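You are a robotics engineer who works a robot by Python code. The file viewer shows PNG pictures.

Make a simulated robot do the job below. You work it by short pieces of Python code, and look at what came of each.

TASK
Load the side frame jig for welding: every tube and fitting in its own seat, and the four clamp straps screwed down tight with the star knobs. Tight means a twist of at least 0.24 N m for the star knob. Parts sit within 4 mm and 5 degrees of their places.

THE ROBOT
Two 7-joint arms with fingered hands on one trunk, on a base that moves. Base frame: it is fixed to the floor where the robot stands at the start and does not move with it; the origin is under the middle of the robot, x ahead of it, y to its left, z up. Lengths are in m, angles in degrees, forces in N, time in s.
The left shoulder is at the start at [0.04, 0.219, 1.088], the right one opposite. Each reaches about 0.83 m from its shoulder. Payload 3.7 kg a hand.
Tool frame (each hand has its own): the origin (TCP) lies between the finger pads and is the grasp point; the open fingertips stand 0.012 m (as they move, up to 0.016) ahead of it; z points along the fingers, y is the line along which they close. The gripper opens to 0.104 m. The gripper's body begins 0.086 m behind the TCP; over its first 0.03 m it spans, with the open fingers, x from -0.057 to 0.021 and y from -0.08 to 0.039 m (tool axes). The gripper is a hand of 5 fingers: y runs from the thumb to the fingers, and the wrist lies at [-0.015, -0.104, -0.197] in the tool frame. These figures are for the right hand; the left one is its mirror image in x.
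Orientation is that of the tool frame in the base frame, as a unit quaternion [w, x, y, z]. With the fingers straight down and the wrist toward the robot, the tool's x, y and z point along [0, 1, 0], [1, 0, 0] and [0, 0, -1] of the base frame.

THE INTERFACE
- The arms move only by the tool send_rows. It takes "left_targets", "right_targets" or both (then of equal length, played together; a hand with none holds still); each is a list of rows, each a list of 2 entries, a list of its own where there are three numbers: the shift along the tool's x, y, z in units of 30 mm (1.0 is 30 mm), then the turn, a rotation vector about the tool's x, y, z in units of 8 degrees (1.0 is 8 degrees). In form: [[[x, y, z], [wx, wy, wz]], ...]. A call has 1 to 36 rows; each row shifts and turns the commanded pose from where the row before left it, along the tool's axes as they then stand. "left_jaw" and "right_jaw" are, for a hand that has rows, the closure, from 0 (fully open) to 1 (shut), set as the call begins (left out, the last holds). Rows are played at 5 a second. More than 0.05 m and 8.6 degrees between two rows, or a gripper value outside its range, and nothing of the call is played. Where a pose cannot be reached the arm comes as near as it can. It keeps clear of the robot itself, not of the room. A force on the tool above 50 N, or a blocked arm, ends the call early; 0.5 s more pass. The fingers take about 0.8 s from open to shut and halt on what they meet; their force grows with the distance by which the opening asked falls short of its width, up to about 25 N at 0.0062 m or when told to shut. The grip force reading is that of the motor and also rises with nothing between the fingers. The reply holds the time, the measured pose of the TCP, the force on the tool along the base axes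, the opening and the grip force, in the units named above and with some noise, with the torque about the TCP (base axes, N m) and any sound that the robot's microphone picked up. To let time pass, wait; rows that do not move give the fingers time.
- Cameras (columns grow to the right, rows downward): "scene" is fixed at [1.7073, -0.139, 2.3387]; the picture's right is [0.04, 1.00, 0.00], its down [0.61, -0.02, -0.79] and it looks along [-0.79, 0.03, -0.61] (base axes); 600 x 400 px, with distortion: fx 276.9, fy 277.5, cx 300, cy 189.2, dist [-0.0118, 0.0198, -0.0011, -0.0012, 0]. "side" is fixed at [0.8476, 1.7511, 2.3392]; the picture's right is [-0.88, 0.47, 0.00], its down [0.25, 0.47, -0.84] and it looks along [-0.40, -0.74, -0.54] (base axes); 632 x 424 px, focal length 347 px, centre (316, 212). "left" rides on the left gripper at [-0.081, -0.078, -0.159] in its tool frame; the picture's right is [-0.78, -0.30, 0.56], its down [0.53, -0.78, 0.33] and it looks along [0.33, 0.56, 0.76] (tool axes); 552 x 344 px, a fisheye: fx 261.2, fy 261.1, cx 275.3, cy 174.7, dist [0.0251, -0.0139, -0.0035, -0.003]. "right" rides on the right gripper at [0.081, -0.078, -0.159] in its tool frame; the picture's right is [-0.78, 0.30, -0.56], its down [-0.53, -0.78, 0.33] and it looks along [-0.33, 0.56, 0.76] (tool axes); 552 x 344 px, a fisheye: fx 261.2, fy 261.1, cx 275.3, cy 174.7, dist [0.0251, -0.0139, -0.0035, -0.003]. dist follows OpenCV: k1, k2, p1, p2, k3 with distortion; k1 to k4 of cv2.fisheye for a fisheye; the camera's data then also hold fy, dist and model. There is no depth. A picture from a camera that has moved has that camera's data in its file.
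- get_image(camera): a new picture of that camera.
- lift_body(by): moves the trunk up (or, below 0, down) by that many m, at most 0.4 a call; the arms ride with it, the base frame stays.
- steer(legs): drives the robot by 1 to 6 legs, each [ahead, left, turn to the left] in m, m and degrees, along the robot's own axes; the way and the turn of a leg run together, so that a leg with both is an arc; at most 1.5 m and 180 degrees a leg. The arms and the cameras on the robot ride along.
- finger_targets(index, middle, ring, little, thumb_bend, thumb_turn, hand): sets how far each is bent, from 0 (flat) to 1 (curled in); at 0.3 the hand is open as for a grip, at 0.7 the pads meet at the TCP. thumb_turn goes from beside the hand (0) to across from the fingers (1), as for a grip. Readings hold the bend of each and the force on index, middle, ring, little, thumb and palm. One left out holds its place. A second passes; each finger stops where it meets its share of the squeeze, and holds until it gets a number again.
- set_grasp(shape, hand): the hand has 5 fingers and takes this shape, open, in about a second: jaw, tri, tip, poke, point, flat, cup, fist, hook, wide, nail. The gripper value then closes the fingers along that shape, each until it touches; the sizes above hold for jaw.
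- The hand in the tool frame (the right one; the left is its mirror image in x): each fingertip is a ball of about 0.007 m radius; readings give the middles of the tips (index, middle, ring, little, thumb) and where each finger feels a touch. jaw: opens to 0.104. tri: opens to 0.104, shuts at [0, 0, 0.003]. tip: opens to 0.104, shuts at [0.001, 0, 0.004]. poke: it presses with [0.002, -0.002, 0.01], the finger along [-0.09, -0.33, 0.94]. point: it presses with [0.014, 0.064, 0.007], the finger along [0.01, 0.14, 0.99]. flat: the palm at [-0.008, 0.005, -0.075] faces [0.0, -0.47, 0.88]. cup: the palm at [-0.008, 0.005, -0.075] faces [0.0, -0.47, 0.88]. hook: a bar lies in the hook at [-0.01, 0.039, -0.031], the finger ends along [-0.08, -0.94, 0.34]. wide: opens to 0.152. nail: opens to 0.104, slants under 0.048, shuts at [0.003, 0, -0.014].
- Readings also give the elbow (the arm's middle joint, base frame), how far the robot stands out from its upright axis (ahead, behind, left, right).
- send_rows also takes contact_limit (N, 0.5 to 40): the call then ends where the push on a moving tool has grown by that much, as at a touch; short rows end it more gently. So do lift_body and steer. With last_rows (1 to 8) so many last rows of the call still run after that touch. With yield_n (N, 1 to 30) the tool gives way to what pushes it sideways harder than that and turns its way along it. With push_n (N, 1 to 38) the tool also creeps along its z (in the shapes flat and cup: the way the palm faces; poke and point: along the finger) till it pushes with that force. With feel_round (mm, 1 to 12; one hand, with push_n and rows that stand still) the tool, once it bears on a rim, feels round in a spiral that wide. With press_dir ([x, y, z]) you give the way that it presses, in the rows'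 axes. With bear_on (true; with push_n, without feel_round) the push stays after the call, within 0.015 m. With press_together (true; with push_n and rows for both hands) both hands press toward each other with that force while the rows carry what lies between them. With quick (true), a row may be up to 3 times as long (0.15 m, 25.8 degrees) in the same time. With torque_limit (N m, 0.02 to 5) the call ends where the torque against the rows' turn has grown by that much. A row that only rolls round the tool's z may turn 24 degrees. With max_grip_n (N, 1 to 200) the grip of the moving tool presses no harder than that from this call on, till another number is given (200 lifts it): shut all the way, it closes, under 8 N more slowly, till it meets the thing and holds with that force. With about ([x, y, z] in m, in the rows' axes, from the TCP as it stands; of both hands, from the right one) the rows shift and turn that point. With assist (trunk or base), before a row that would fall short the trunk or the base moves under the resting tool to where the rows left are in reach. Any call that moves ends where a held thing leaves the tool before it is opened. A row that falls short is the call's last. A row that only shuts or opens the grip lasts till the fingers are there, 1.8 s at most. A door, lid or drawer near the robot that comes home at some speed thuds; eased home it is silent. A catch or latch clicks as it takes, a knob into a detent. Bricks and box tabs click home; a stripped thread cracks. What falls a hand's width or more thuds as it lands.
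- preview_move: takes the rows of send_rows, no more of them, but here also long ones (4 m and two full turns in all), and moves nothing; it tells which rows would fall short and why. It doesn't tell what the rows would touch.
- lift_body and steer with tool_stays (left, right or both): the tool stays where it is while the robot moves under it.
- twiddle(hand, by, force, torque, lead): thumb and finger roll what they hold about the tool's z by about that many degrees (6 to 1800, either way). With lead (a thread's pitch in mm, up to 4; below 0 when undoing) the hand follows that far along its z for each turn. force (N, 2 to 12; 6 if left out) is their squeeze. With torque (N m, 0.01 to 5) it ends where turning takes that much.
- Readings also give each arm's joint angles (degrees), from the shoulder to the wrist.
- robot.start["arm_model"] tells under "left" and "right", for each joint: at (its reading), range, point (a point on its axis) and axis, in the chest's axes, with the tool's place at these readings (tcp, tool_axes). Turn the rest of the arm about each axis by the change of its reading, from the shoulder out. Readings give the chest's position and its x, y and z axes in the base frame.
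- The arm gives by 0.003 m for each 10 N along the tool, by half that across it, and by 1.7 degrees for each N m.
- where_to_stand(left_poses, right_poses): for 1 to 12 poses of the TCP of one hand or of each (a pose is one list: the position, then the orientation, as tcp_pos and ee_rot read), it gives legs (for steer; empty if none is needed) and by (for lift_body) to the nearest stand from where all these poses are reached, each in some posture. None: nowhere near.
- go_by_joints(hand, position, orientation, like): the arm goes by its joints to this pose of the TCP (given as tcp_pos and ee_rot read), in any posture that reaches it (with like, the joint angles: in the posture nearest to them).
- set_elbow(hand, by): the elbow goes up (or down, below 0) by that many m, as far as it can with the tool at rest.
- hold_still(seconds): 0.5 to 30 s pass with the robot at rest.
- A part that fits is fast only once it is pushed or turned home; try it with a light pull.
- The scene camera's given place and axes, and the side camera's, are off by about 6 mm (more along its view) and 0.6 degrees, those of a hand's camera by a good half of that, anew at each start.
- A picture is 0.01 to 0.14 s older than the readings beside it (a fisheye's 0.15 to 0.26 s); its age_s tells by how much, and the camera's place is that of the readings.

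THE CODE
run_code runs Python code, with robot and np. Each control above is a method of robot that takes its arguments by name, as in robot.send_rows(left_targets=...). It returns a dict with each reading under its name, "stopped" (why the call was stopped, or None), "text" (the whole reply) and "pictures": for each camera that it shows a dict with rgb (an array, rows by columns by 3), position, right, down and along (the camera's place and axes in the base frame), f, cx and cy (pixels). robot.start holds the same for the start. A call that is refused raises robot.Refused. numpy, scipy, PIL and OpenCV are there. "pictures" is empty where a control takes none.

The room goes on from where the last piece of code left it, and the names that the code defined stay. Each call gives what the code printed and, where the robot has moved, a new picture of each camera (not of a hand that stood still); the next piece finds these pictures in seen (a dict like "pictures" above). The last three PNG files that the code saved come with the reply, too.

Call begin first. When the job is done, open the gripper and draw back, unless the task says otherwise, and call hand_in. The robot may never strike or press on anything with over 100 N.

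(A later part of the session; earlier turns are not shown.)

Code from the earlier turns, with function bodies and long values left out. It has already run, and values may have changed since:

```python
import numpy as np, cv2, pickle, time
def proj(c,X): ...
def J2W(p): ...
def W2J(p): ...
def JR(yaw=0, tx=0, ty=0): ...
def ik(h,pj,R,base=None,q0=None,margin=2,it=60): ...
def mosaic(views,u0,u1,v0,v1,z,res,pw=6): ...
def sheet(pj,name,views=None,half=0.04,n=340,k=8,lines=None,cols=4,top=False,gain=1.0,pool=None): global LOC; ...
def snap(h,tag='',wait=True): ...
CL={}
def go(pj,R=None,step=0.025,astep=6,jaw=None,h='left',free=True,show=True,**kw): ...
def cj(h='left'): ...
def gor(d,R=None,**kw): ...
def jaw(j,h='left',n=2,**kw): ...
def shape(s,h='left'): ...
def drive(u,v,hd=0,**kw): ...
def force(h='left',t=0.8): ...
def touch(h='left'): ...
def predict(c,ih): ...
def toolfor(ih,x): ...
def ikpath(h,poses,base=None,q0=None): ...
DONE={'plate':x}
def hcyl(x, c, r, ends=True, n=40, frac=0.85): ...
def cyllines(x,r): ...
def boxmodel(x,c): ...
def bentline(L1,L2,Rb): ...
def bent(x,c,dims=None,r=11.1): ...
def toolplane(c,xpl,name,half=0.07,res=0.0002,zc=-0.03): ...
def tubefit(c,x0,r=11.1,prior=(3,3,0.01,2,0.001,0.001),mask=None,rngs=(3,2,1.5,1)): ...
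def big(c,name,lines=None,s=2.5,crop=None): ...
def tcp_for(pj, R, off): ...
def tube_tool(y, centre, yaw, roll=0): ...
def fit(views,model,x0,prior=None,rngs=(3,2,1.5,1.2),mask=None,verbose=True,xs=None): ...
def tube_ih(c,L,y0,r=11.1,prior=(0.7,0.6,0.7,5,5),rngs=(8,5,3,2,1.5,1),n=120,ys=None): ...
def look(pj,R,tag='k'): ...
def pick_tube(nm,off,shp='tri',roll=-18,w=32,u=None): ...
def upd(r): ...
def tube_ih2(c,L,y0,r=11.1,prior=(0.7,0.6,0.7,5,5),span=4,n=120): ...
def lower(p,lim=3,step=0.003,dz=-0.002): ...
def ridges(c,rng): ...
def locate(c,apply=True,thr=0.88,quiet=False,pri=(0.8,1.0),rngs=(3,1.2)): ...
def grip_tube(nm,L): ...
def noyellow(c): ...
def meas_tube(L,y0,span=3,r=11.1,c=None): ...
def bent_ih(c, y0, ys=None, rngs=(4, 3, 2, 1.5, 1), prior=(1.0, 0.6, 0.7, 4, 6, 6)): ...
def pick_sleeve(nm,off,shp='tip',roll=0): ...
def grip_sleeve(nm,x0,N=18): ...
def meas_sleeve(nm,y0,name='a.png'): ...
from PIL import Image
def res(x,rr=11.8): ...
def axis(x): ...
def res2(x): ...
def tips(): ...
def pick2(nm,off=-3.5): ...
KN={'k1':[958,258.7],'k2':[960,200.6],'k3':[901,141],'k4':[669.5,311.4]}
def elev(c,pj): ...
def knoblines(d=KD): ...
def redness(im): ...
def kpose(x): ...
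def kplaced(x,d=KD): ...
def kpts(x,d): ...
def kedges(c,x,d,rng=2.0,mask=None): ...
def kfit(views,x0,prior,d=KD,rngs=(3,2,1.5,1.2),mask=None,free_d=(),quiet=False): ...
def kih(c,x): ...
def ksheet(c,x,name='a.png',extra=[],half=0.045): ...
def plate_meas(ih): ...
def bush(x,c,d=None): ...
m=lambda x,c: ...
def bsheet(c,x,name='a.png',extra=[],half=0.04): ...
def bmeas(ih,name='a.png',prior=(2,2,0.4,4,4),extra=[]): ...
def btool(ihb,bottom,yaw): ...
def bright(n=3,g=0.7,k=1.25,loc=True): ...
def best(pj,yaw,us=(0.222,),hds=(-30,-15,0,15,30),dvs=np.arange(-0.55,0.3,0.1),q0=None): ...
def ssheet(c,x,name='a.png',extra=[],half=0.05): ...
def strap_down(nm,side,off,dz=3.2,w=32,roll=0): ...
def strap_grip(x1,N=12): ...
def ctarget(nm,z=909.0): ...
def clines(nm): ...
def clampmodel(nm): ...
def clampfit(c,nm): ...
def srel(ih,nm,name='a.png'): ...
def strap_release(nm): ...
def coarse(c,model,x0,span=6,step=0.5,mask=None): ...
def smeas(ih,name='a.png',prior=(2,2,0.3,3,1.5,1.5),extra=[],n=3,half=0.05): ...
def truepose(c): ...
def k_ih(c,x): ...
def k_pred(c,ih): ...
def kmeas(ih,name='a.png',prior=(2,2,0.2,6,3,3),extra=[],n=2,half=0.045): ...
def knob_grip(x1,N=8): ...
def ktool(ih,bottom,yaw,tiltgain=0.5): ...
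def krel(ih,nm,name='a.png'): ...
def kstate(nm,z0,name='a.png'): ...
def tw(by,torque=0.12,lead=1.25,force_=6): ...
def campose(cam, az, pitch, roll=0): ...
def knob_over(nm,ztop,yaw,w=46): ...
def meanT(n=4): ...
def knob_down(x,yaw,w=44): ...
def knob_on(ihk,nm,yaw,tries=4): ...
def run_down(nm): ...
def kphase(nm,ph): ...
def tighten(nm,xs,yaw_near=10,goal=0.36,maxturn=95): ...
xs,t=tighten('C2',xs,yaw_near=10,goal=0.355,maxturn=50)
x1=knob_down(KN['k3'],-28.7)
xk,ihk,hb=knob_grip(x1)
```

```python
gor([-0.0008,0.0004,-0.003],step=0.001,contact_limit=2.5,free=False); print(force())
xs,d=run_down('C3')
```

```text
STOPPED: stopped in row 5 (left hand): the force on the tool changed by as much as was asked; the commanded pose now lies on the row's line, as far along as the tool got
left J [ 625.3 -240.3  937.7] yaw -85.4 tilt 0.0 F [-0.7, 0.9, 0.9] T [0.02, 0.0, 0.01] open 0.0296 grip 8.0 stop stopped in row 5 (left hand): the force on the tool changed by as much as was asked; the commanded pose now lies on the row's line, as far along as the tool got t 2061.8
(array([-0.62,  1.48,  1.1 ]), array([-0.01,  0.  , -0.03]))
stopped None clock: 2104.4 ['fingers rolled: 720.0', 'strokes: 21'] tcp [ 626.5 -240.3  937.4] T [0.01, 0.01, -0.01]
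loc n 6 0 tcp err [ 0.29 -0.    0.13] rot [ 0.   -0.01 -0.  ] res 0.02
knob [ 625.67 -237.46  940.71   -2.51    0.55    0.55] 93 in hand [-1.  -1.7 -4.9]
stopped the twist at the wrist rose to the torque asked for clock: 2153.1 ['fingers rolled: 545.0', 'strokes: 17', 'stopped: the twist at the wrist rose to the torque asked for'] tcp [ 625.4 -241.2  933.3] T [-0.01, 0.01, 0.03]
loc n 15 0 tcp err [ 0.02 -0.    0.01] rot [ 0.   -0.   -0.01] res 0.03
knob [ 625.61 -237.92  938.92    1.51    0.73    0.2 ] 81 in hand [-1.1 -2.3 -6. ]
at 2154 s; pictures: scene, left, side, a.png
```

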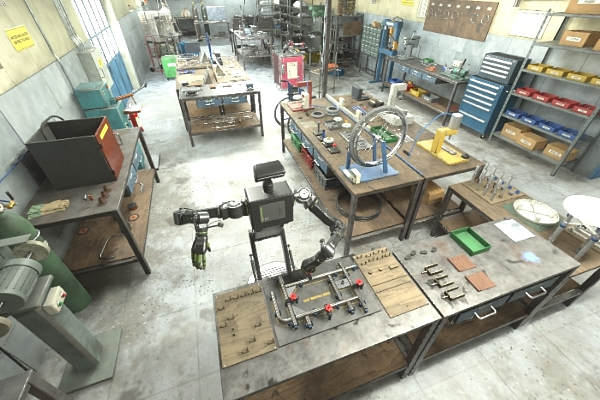

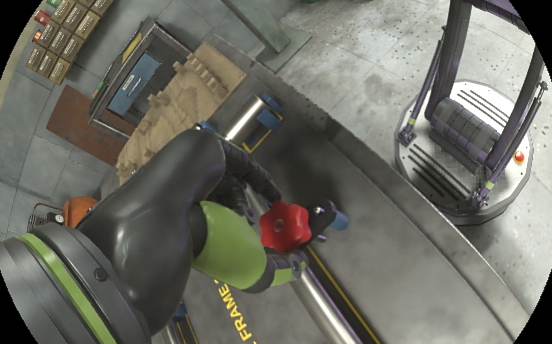

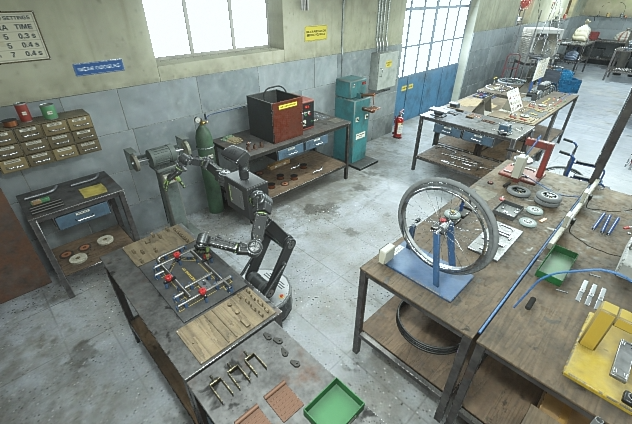

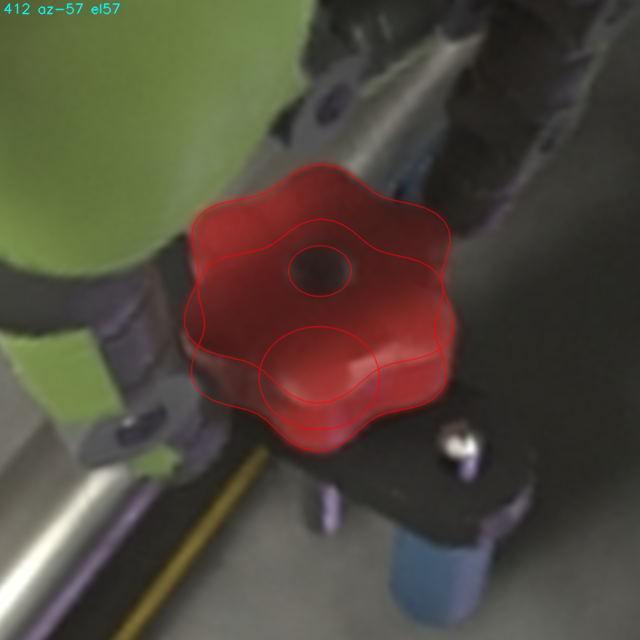

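```python
xs,t=tighten('C3',xs,yaw_near=-30,goal=0.355,maxturn=70)
```

```text
left J [ 625.  -240.6  964. ] yaw -104.6 tilt 0.2 F [-0.5, 0.5, -0.6] T [0.02, -0.01, 0.01] open 0.0386 grip 0.0 stop None t 2156.0
left J [ 627.5 -239.3  965. ] yaw -28.5 tilt 0.3 F [-0.2, 0.2, 0.1] T [0.01, 0.02, 0.0] open 0.0474 grip 0.1 stop None t 2160.2
left J [ 626.1 -238.   933.8] yaw -28.5 tilt 0.3 F [-0.1, -0.5, 0.3] T [0.02, 0.02, 0.02] open 0.0474 grip 0.1 stop None t 2162.5
(array([-0.08,  0.3 ,  0.38]), array([-0.03, -0.  ,  0.  ])) None
loc n 23 0 tcp err [ 0.21  0.52 -0.23] rot [0.02 0.   0.  ] res 0.01
knob [ 625.52 -238.51  938.89    1.6     0.01    0.53] 89 in hand [-1.  -1.  -4.4]
left J [ 624.2 -238.3  934.8] yaw -28.5 tilt 0.2 F [-0.2, 0.1, 0.7] T [-0.02, -0.01, 0.01] open 0.0474 grip 0.1 stop None t 2165.0
loc n 19 0 tcp err [ 0.24 -0.09  0.21] rot [ 0.   -0.01 -0.01] res 0.01
knob [ 625.87 -238.71  938.51    1.52    0.18    0.53] 93 in hand [ 0.4  0.2 -4.1]
open 0.0408 grip 0.0 ff [0.1, 0.0, 0.0, 0.0, 0.0, 0.0] F [-0.1, 0.5, 0.0] tips [[-9.0, 27.5, 4.2], [8.9, 27.5, 3.9], [24.6, -6.4, -54.9], [37.3, -7.9, -61.3], [0.0, -26.9, 2.5]]
open 0.0267 grip 24.2 ff [13.0, 12.0, 0.0, 0.0, 22.7, 0.1] F [1.3, -2.7, -0.5] tips [[-8.8, 20.6, 4.0], [8.5, 20.8, 4.1], [25.5, -5.7, -64.7], [37.0, -5.7, -70.0], [-0.4, -20.7, 2.8]]
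[[-0.0092, 0.0172, 0.0051], [0.0087, 0.0167, 0.0045], None, None, [0.0, -0.0167, 0.0023]]
hand 4 knob 0.0 T 0.077 F [ 1.7 -2.7 -0. ]
hand 8 knob 2.8 T 0.293 F [ 2.4 -3.4  0.1]
hand 10 knob 8.1 T 0.323 F [ 1.6 -4.6  0. ]
hand 12 knob 9.6 T 0.28 F [ 2.3 -3.1 -0.1]
hand 14 knob 9.7 T 0.297 F [ 0.5 -1.2  0.1]
hand 16 knob 10.1 T 0.337 F [ 2.1 -0.9  0.1]
hand 18 knob 9.8 T 0.15 F [-1.  -3.7  0. ]
hand 22 knob 9.6 T 0.177 F [-2.7 -4.3 -0.2]
hand 26 knob 10.0 T 0.283 F [-2.  -3.4 -0.1]
hand 28 knob 10.3 T 0.307 F [-2.8 -4.4 -0.1]
hand 30 knob 13.0 T 0.313 F [-3.3 -4.6  0.3]
hand 32 knob 14.3 T 0.35 F [-5.8 -3.9  0.2]
hand 34 knob 16.7 T 0.377 F [-5.4 -5.3 -0.2]
open 0.0414 grip 0.1 ff [0.1, 0.1, 0.1, 0.0, 0.0, 0.0] F [0.0, 0.4, -0.6] tips [[-9.1, 26.5, 3.4], [8.9, 27.1, 3.9], [25.6, -7.1, -57.0], [35.7, -8.0, -61.4], [-0.2, -28.6, 2.3]]
open 0.0513 grip 0.1 ff [0.0, 0.1, 0.0, 0.0, 0.0, 0.1] F [-0.6, -0.1, 0.3] tips [[-8.8, 33.0, 4.4], [9.4, 33.5, 4.8], [24.3, -7.8, -55.6], [35.7, -8.0, -61.4], [0.7, -33.8, 2.7]]
None
loc n 6 0 tcp err [-0.    0.31 -0.21] rot [0.01 0.   0.  ] res 0.01
knob [ 625.87 -238.44  939.68   44.93    0.34    0.72] 90 in hand [ 4.4  0.5 -5.2]
knob phase 1.5 -> 44.9
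left J [ 623.7 -237.6  963.9] yaw -57.4 tilt 0.1 F [-0.5, 0.2, 1.2] T [-0.02, 0.04, 0.0] open 0.0513 grip 0.0 stop None t 2212.9
at 2213 s; pictures: scene, left, side, a.png
```

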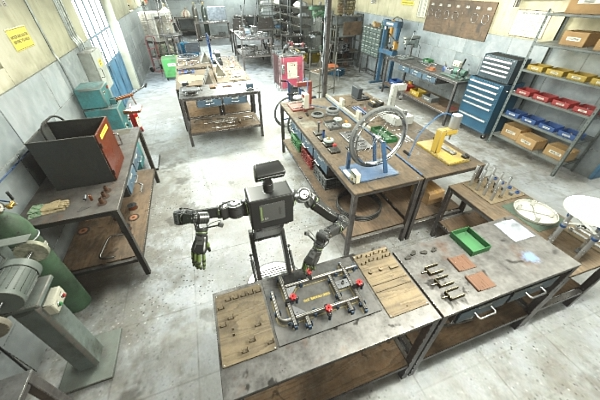

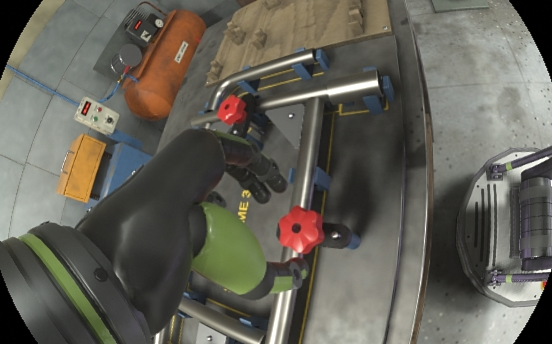

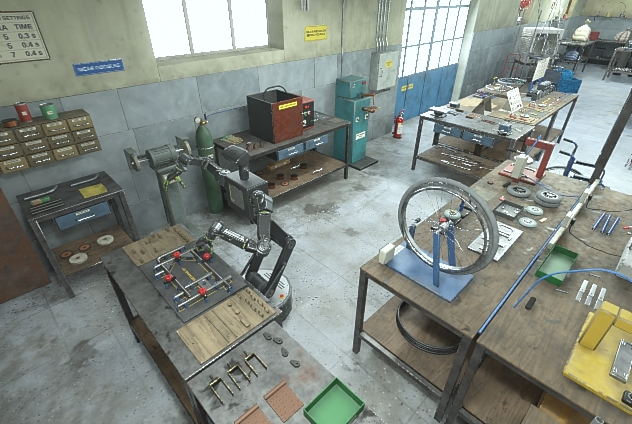

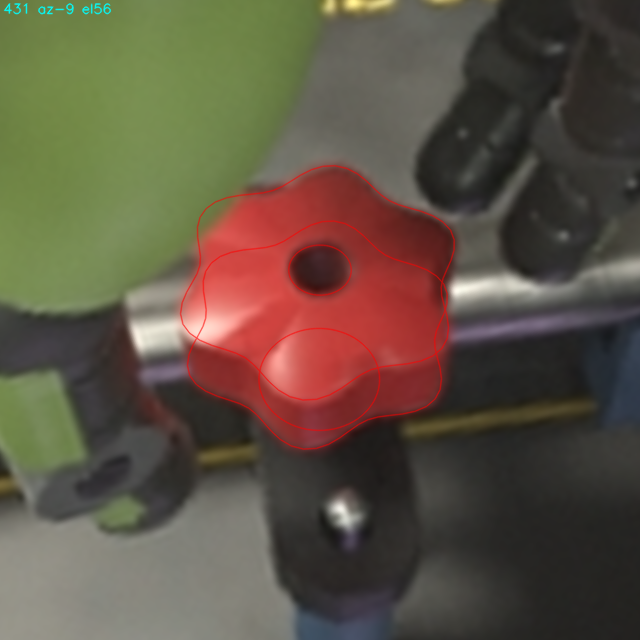

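```python
gor([0,0,0.05])
FV2=[]
def lk(pj,R):
    go(pj,R,show=False); c=snap('left','f'); locate(c); FV2.append(c)
drive(0.222,-0.52,0)
for pj,yw in [([0.70,-0.42,1.02],-60),([0.80,-0.46,1.02],-60),([0.86,-0.36,1.02],-20),([0.80,-0.30,1.02],45),([0.68,-0.30,1.02],10),([0.70,-0.62,1.03],-40)]: lk(pj,JR(yw))
go([0.72,-0.36,1.03],JR(-30),show=False); drive(0.222,-0.22,0)
for pj,yw in [([0.72,-0.16,1.02],-70),([0.84,-0.16,1.02],-50),([0.86,-0.04,1.02],-20),([0.80,0.02,1.02],45),([0.70,0.06,1.02],-10),([0.70,-0.02,1.02],-80)]: lk(pj,JR(yw))
go([0.72,-0.05,1.03],JR(-30),show=False); drive(0.222,0.05,0)
for pj,yw in [([0.72,0.2,1.04],-50),([0.86,0.25,1.04],-20)]: lk(pj,JR(yw))
im=mosaic(FV2,0.53,1.01,-0.83,0.38,0.889,0.0008)
print(type(im))
im=im[0] if isinstance(im,tuple) else im
Image.fromarray(np.clip(np.array(im),0,255).astype(np.uint8)).save('a.png')
```

```text
left J [ 624.4 -236.6 1011.8] yaw -57.4 tilt 0.1 F [0.1, -0.1, -0.1] T [0.0, -0.02, 0.04] open 0.0511 grip 0.0 stop None t 2213.9
base [ 0.2268 -0.5212  0.3703] None
loc n 35 1 tcp err [ 0.33 -0.28 -0.42] rot [-0.01 -0.    0.01] res 0.1
loc n 39 0 tcp err [-0.19 -0.81  0.01] rot [-0.02 -0.    0.  ] res 0.04
loc n 37 0 tcp err [0.33 0.35 0.02] rot [ 0.01 -0.01 -0.01] res 0.02
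loc n 24 1 tcp err [-0.18 -0.47 -0.71] rot [-0.02 -0.    0.  ] res 0.04
loc n 46 4 tcp err [-0.18  0.8   0.18] rot [0.02 0.01 0.03] res 0.02
loc n 0 0 tcp err [0. 0. 0.] rot [0. 0. 0.] res None
base [ 0.2241 -0.2131 -0.1297] None
loc n 1 5 tcp err [ 0.91 -0.49  0.59] rot [-0.01 -0.03  0.01] res 0.82
loc n 66 5 tcp err [-1.06 -1.39 -0.  ] rot [-0.05  0.01 -0.02] res 0.03
loc n 30 5 tcp err [-1.1  -0.45  0.25] rot [-0.03  0.02 -0.02] res 0.02
loc n 51 1 tcp err [0.17 0.33 0.43] rot [ 0.01 -0.    0.03] res 0.08
loc n 44 4 tcp err [ 0.25 -1.16 -0.86] rot [-0.02 -0.   -0.02] res 0.05
loc n 36 2 tcp err [-0.19 -0.5  -0.43] rot [-0.    0.01  0.01] res 0.03
base [ 0.2236  0.0526 -0.1297] None
loc n 2 0 tcp err [-0.44 -0.02 -0.01] rot [-0.    0.01 -0.01] res 0.08
loc n 1 0 tcp err [0.19 0.   0.1 ] rot [ 0.   -0.01  0.  ] res 0.08
<class 'numpy.ndarray'>
at 2267 s; pictures: scene, right, left, side, a.png
```

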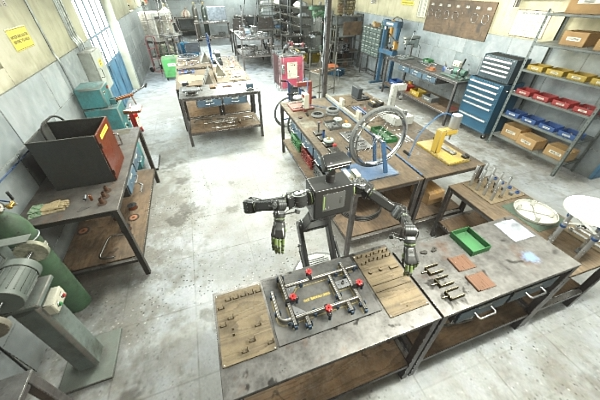

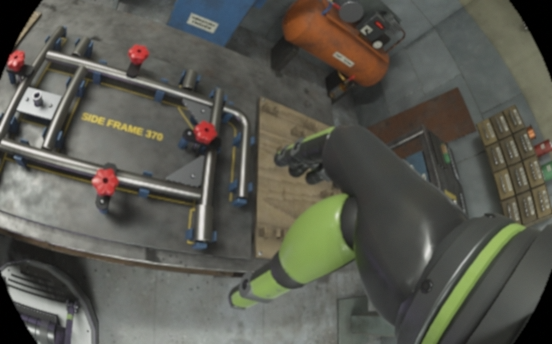

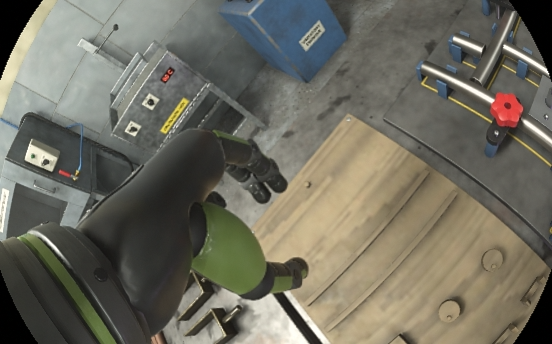

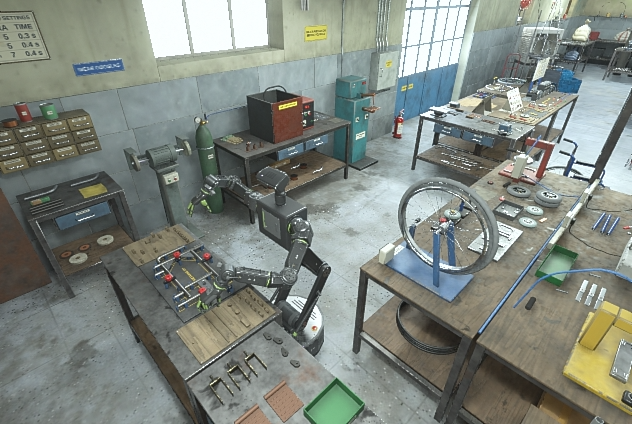

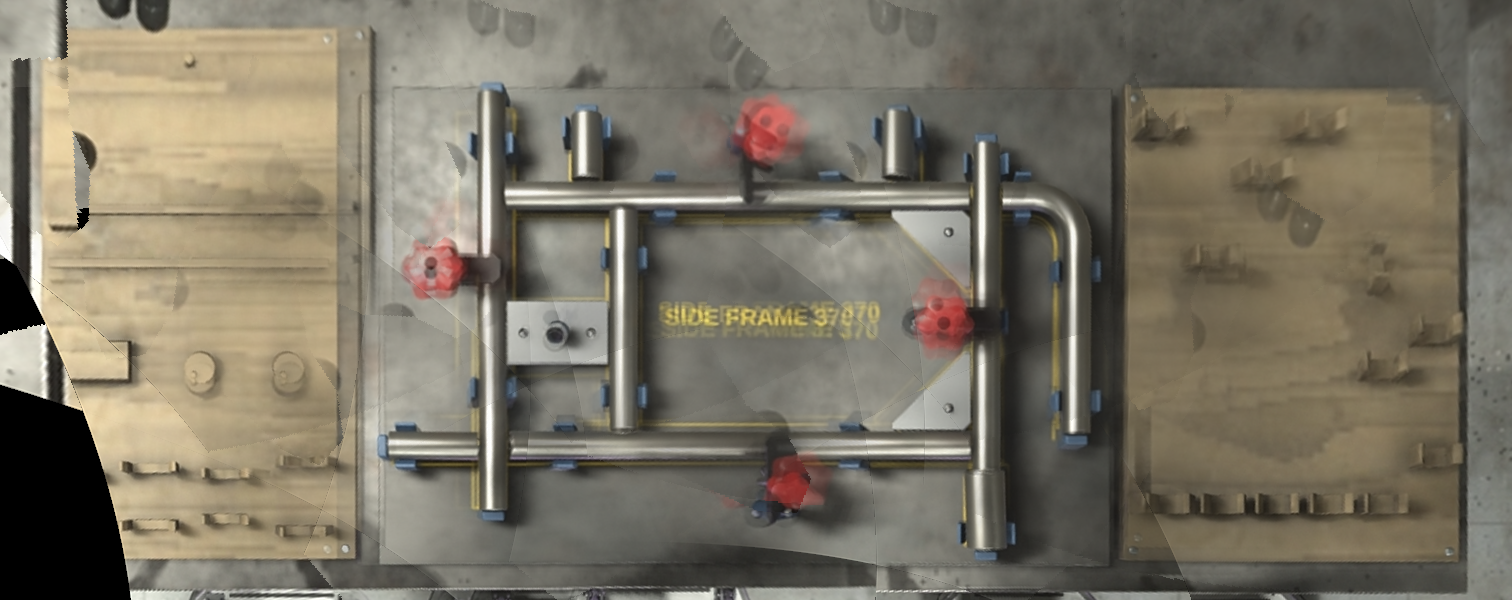

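```python
import inspect
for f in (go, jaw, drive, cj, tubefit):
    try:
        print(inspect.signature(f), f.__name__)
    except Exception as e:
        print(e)
print(cj())
print(DONE)
print(CL)
print(type(FV2), len(FV2))
```

```text
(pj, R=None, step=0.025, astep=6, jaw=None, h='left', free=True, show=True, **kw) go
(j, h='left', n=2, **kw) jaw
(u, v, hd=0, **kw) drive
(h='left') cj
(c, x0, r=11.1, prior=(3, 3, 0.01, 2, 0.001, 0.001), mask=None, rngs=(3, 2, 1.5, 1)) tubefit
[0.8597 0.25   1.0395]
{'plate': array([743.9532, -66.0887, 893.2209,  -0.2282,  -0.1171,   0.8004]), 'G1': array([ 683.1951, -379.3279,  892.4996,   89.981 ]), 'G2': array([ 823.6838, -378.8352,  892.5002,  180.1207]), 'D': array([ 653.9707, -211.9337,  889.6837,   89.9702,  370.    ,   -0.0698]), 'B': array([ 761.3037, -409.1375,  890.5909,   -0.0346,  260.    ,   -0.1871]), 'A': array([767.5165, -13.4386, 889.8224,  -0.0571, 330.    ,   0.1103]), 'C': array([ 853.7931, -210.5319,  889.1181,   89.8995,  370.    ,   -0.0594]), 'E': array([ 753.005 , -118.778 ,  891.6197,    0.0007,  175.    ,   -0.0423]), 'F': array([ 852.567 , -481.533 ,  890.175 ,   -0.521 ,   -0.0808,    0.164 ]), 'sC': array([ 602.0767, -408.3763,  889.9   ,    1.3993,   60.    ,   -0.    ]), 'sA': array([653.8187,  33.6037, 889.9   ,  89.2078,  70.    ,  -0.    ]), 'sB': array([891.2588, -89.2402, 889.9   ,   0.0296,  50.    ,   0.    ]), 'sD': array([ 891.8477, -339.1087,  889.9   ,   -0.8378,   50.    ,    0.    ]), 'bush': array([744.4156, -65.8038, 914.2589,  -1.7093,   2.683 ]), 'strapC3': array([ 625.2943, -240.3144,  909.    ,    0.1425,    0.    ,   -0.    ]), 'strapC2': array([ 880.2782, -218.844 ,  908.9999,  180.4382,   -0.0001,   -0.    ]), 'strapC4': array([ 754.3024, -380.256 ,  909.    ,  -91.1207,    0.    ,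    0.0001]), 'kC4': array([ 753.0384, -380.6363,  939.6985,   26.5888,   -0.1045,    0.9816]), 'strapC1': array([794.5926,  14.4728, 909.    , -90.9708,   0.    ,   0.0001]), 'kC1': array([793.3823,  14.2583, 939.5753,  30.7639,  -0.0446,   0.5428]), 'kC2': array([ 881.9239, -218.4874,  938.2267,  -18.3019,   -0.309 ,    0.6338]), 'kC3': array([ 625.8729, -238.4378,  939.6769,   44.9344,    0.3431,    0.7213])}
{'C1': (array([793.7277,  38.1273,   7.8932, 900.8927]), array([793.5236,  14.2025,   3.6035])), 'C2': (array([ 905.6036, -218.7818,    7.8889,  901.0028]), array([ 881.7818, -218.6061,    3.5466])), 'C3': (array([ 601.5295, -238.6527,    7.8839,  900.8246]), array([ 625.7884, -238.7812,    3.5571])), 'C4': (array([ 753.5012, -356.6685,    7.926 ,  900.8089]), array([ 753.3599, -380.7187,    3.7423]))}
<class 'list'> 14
at 2267 s; pictures: none, as the robot has not moved
```

```python
r=jaw(0.0)
r=go([0.80,0.27,1.12],JR(-20))
r=go([0.62,0.30,1.14],JR(-20))
print(cj(), cj('right'))
print(r['text'] if isinstance(r,dict) else r)
```

```text
open 0.1037 grip 0.1 ff [0.0, 0.1, 0.1, 0.1, 0.0, 0.0] F [0.5, -0.1, -0.6] tips [[-8.8, 57.6, 3.0], [9.4, 59.3, 4.1], [24.3, -7.8, -55.6], [35.7, -8.0, -61.4], [0.5, -58.4, 1.9]]
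left J [ 798.5  269.8 1119.9] yaw -19.8 tilt 0.1 F [-0.7, -0.5, 1.1] T [-0.02, 0.0, -0.01] open 0.1037 grip 0.1 stop None t 2270.1
left J [ 620.3  299.9 1137.7] yaw -19.8 tilt 0.1 F [0.0, -0.4, 0.1] T [-0.01, -0.01, -0.01] open 0.1037 grip 0.1 stop None t 2272.7
[0.6201 0.3    1.1391] [ 0.5521 -0.376   1.1496]
clock: 2272.7
left_tcp_pos: [0.5077, 0.4658, 1.1377]
left_ee_rot: [0.0, 0.726, 0.688, 0.001]
left_wrist_force: [0.0, -0.4, 0.1]
left_torque: [-0.01, -0.01, -0.01]
left_opening: 0.1037
left_grip_force: 0.1
left_shape: tri
left_bend: [0.3, 0.3, 0.95, 0.96, 0.3, 0.97]
left_finger forces: [0.0, 0.0, 0.0, 0.0, 0.0, 0.1]
left_fingertips: [[-0.0088, 0.0576, 0.003], [0.0094, 0.0593, 0.0041], [0.0243, -0.0078, -0.0556], [0.0357, -0.008, -0.0614], [0.0005, -0.0584, 0.0019]]
left_joint angles: [67.7, 66.1, -33.7, 127.8, 82.2, -93.9, 34.2]
left_elbow: [0.2174, 0.6444, 1.1694]
right_tcp_pos: [0.6357, -0.2008, 1.1498]
right_ee_rot: [0.002, 0.73, 0.683, 0.001]
right_wrist_force: [-0.7, 0.2, 0.9]
right_torque: [-0.02, 0.03, 0.0]
right_opening: 0.1038
right_grip_force: 0.0
right_shape: jaw
right_bend: [0.3, 0.3, 0.3, 0.3, 0.3, 0.97]
right_finger forces: [0.0, 0.0, 0.0, 0.1, 0.0, 0.0]
right_fingertips: [[0.0052, 0.0572, 0.0034], [-0.0107, 0.0588, 0.0037], [-0.0284, 0.0594, -0.0001], [-0.0431, 0.057, -0.0192], [-0.0002, -0.0581, 0.0012]]
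right_joint angles: [101.9, 99.6, -67.5, 129.9, 82.0, -93.2, 47.5]
right_elbow: [0.3565, -0.4011, 1.2054]
left joints allow a turn about the tool's z of: [200.0, -150.0]
trunk travel left (down, up): [-0.445, 0.026]
robot x, y, heading: [0.199, 0.1147, 16.6]
stands out: [0.476, 0.312, 0.581, 0.603]
chest position: [0.1987, 0.1116, 1.2071]
chest axes: [[0.9578, 0.2875, -0.0007], [-0.2875, 0.9578, 0.0004], [0.0008, -0.0002, 1.0]]
at 2273 s; pictures: scene, left, side
```

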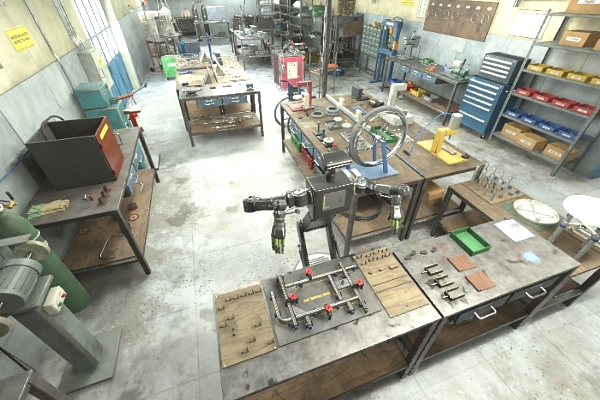

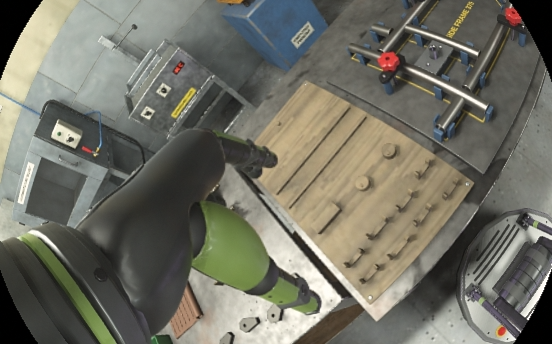

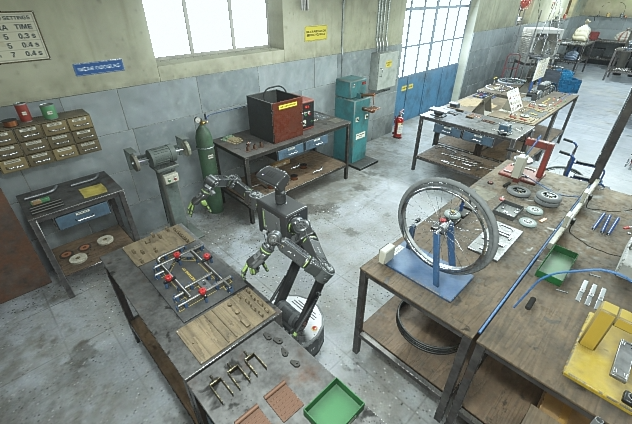

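```python
from PIL import Image
p=robot.get_image(camera='right')
pic=p['pictures']['right'] if 'pictures' in p else p
Image.fromarray(np.asarray(pic['rgb']).astype('uint8')).resize((1104,688),Image.LANCZOS).save('final_right.png')
print(type(FV2[0]))
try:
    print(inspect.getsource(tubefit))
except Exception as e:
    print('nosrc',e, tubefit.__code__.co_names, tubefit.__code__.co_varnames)
for k in ['A','B','C','D','E','sA','sB','sC','sD']:
    try:
        out=tubefit(FV2,DONE[k])
        print(k,DONE[k].round(1),out)
    except Exception as e:
        print(k,'err',repr(e))
```

```text
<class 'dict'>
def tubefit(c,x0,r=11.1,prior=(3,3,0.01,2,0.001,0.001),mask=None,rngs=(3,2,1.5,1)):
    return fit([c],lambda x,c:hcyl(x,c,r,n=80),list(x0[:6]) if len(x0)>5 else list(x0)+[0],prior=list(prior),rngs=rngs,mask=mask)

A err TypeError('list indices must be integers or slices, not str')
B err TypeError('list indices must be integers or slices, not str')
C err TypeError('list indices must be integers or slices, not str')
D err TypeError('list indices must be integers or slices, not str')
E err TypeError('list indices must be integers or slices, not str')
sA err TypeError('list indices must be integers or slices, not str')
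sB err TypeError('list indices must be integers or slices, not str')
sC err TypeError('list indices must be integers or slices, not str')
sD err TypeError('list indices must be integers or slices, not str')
at 2273 s; pictures: final_right.png
```

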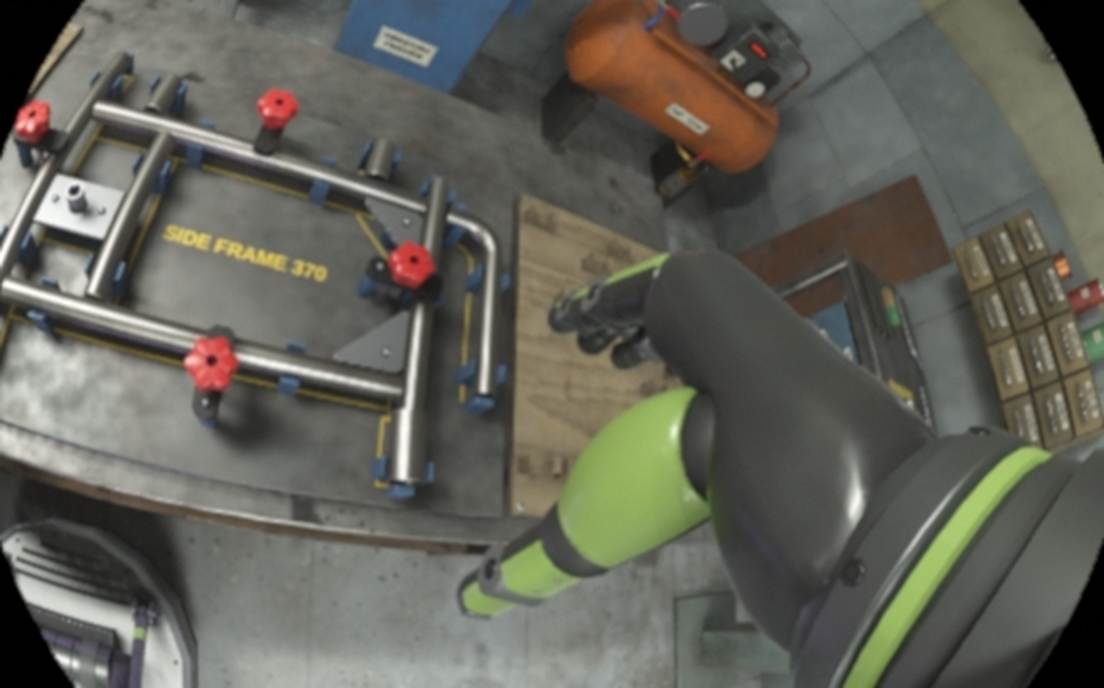

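```python
R_={'A':11.1,'B':11.1,'C':11.1,'D':11.1,'E':11.1,'sA':12.7,'sB':12.7,'sC':12.7,'sD':12.7}
for k in R_:
    x0=np.array(DONE[k],float)
    sc_=[]
    for i,c in enumerate(FV2):
        px=proj(c,J2W(x0[None,:3]*1e-3))[0]
        dist=np.linalg.norm(W2J(c['position'])-x0[:3]*1e-3)
        ok=(250<px[0]<520) and (30<px[1]<310)
        if ok: sc_.append((dist,i))
    vs=[FV2[i] for _,i in sorted(sc_)[:3]]
    if not vs: print(k,'no view'); continue
    try:
        x=fit(vs,lambda x,c:hcyl(x,c,R_[k],n=80),list(x0[:6]),prior=[3,3,2,2,0.001,0.001],rngs=(3,2,1.5,1),verbose=False)
        print(k,len(vs),'shift mm',np.round(x[:3]-x0[:3],1),'yaw',round(x[3]-x0[3],2))
    except Exception as e:
        print(k,'err',repr(e))
```

```text
A 3 shift mm [ 0.1 -0.3  0. ] yaw 0.18
B 3 shift mm [ 1.2 -0.3  0.6] yaw -0.15
C 3 shift mm [-0.1 -0.6  0.9] yaw 0.02
D 3 shift mm [0.1 0.4 0.9] yaw 0.05
E 3 shift mm [ 0.4  0.4 -1.4] yaw 0.03
sA 3 shift mm [-1.1 -0.2 -3.6] yaw 1.12
sB 3 shift mm [-0.1  0.1 -0.2] yaw 1.01
sC 3 shift mm [ 0.6 -3.3  1.2] yaw 0.57
sD 3 shift mm [-0.4  0.1  0.3] yaw -0.49
at 2273 s; pictures: none, as the robot has not moved
```

```python
import cv2
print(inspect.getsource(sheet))
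tiles=[]
for k in ['sA','sC','sB','sD']:
    x0=np.array(DONE[k],float)
    sc_=[]
    for i,c in enumerate(FV2):
        px=proj(c,J2W(x0[None,:3]*1e-3))[0]
        dist=np.linalg.norm(W2J(c['position'])-x0[:3]*1e-3)
        if (250<px[0]<520) and (30<px[1]<310): sc_.append((dist,i))
    vs=[FV2[i] for _,i in sorted(sc_)[:3]]
    print(k,[(round(d,3),i) for d,i in sorted(sc_)[:3]])
    for r0 in (11.1,12.7,14.0):
        x=fit(vs,lambda x,c:hcyl(x[:6],c,x[6],n=80),list(x0[:6])+[r0],prior=[3,3,2,2,0.001,0.001,2],rngs=(2,1.5,1),verbose=False)
        print('  r0',r0,'shift',np.round(x[:3]-x0[:3],1),'yaw',round(x[3]-x0[3],2),'r',round(x[6],2))
    row=[]
    for c in vs:
        px=proj(c,J2W(x0[None,:3]*1e-3))[0]; S=5; h=45
        M=np.array([[S,0,-(px[0]-h)*S],[0,S,-(px[1]-h)*S]],float)
        im=cv2.warpAffine(np.asarray(c['rgb']).astype('uint8'),M,(2*h*S,2*h*S),flags=cv2.INTER_CUBIC)
        P,_=hcyl(x0,c,12.7,n=14)
        for q in proj(c,J2W(P)):
            cv2.circle(im,(int((q[0]-px[0]+h)*S),int((q[1]-px[1]+h)*S)),1,(0,255,0),-1)
        cv2.putText(im,k,(5,20),0,0.7,(255,255,0),2)
        row.append(im)
    while len(row)<3: row.append(np.zeros_like(row[0]))
    tiles.append(np.hstack(row))
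Image.fromarray(np.vstack(tiles[:2])).save('sl1.png'); Image.fromarray(np.vstack(tiles[2:])).save('sl2.png')
```

```text
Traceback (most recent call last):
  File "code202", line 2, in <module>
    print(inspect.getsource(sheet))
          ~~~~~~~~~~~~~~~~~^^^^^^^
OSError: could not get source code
at 2273 s; pictures: none, as the robot has not moved
```

```python
import cv2
tiles=[]
for k in ['sA','sC','sB','sD']:
    x0=np.array(DONE[k],float)
    sc_=[]
    for i,c in enumerate(FV2):
        px=proj(c,J2W(x0[None,:3]*1e-3))[0]
        dist=np.linalg.norm(W2J(c['position'])-x0[:3]*1e-3)
        if (250<px[0]<520) and (30<px[1]<310): sc_.append((dist,i))
    vs=[FV2[i] for _,i in sorted(sc_)[:3]]
    print(k,[(round(d,3),i) for d,i in sorted(sc_)[:3]])
    for r0 in (11.1,12.7,14.0):
        x=fit(vs,lambda x,c:hcyl(x[:6],c,x[6],n=80),list(x0[:6])+[r0],prior=[3,3,2,2,0.001,0.001,2],rngs=(2,1.5,1),verbose=False)
        print('  r0',r0,'shift',np.round(x[:3]-x0[:3],1),'yaw',round(x[3]-x0[3],2),'r',round(x[6],2))
    row=[]
    for c in vs:
        px=proj(c,J2W(x0[None,:3]*1e-3))[0]; S=5; h=45
        M=np.array([[S,0,-(px[0]-h)*S],[0,S,-(px[1]-h)*S]],float)
        im=cv2.warpAffine(np.asarray(c['rgb']).astype('uint8'),M,(2*h*S,2*h*S),flags=cv2.INTER_CUBIC)
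        P,_=hcyl(x0,c,11.1,n=14)
        for q in proj(c,J2W(P)):
            cv2.circle(im,(int((q[0]-px[0]+h)*S),int((q[1]-px[1]+h)*S)),1,(0,255,0),-1)
        cv2.putText(im,k,(5,20),0,0.7,(255,255,0),2)
        row.append(im)
    while len(row)<3: row.append(np.zeros_like(row[0]))
    tiles.append(np.hstack(row))
Image.fromarray(np.vstack(tiles[:2])).save('sl1.png'); Image.fromarray(np.vstack(tiles[2:])).save('sl2.png')
```

```text
sA [(np.float64(0.291), 11), (np.float64(0.294), 10), (np.float64(0.357), 12)]
  r0 11.1 shift [ 0.  -0.3 -1.8] yaw 0.44 r 11.03
  r0 12.7 shift [-0.  -0.3 -1.8] yaw 0.46 r 11.04
  r0 14.0 shift [ 1.2  0.2 -1.8] yaw 1.31 r 15.03
sC [(np.float64(0.29), 0), (np.float64(0.29), 4), (np.float64(0.306), 1)]
  r0 11.1 shift [ 0.5 -0.1  6.8] yaw 0.8 r 9.14
  r0 12.7 shift [ 0.6 -0.7  3.4] yaw -5.01 r 11.71
  r0 14.0 shift [0.7 0.2 0.6] yaw -0.13 r 15.96
sB [(np.float64(0.302), 9), (np.float64(0.316), 8), (np.float64(0.337), 7)]
  r0 11.1 shift [-0.2  0.1  0.1] yaw 1.0 r 12.67
  r0 12.7 shift [-0.2  0.1  0. ] yaw 1.0 r 12.67
  r0 14.0 shift [-0.1  0.1 -0. ] yaw 1.0 r 12.68
sD [(np.float64(0.311), 3), (np.float64(0.324), 2), (np.float64(0.379), 7)]
  r0 11.1 shift [ 2.1 -1.1 -3.6] yaw -0.7 r 10.79
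  r0 12.7 shift [-0.3  0.2  0.4] yaw -0.71 r 12.45
  r0 14.0 shift [-0.3  0.2  0.5] yaw -0.61 r 12.47
at 2273 s; pictures: sl1.png, sl2.png
```

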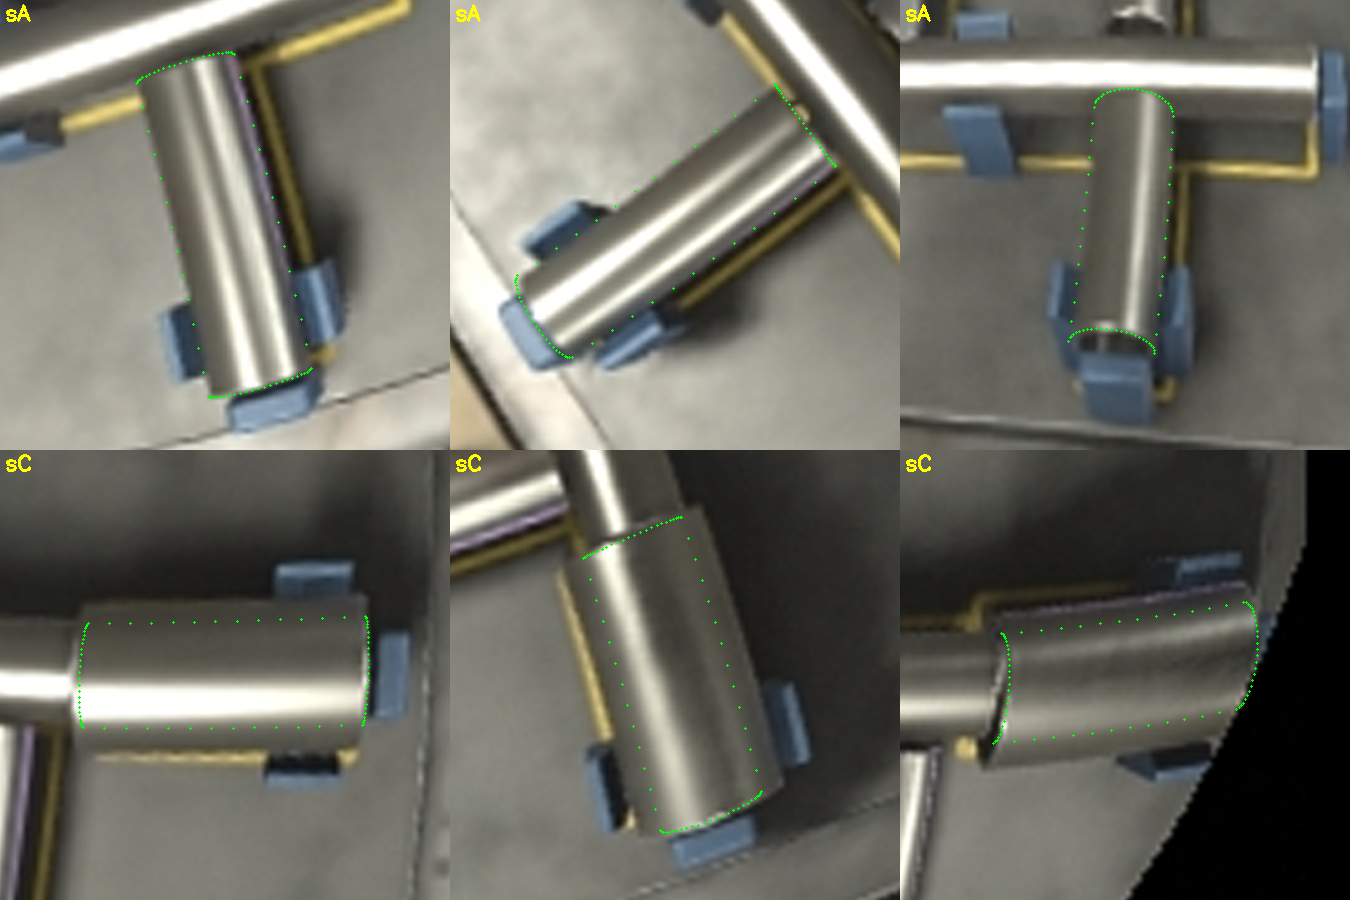

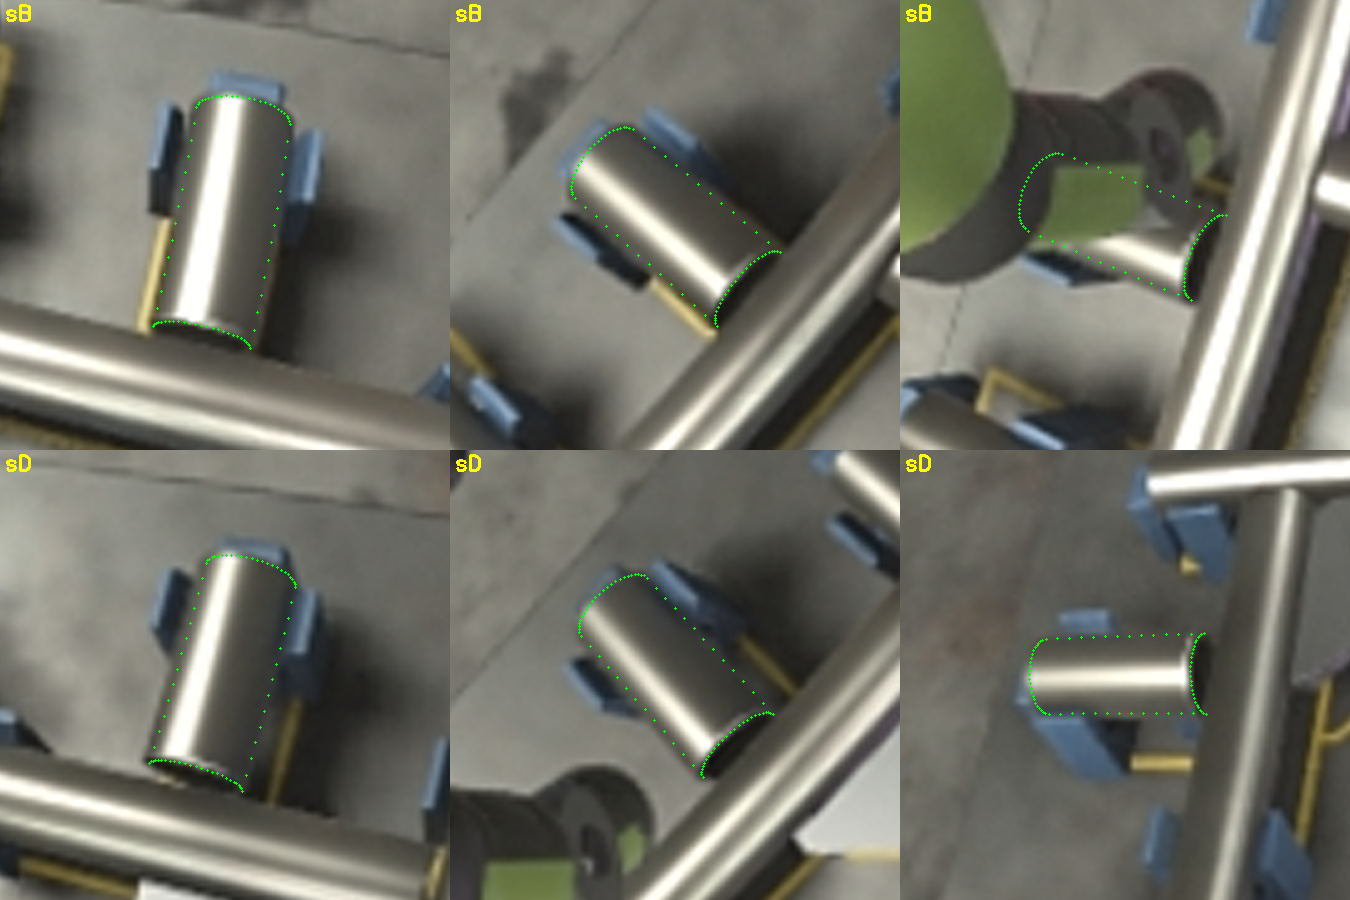

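Request:
hand_in()

```text
Handed in.
```

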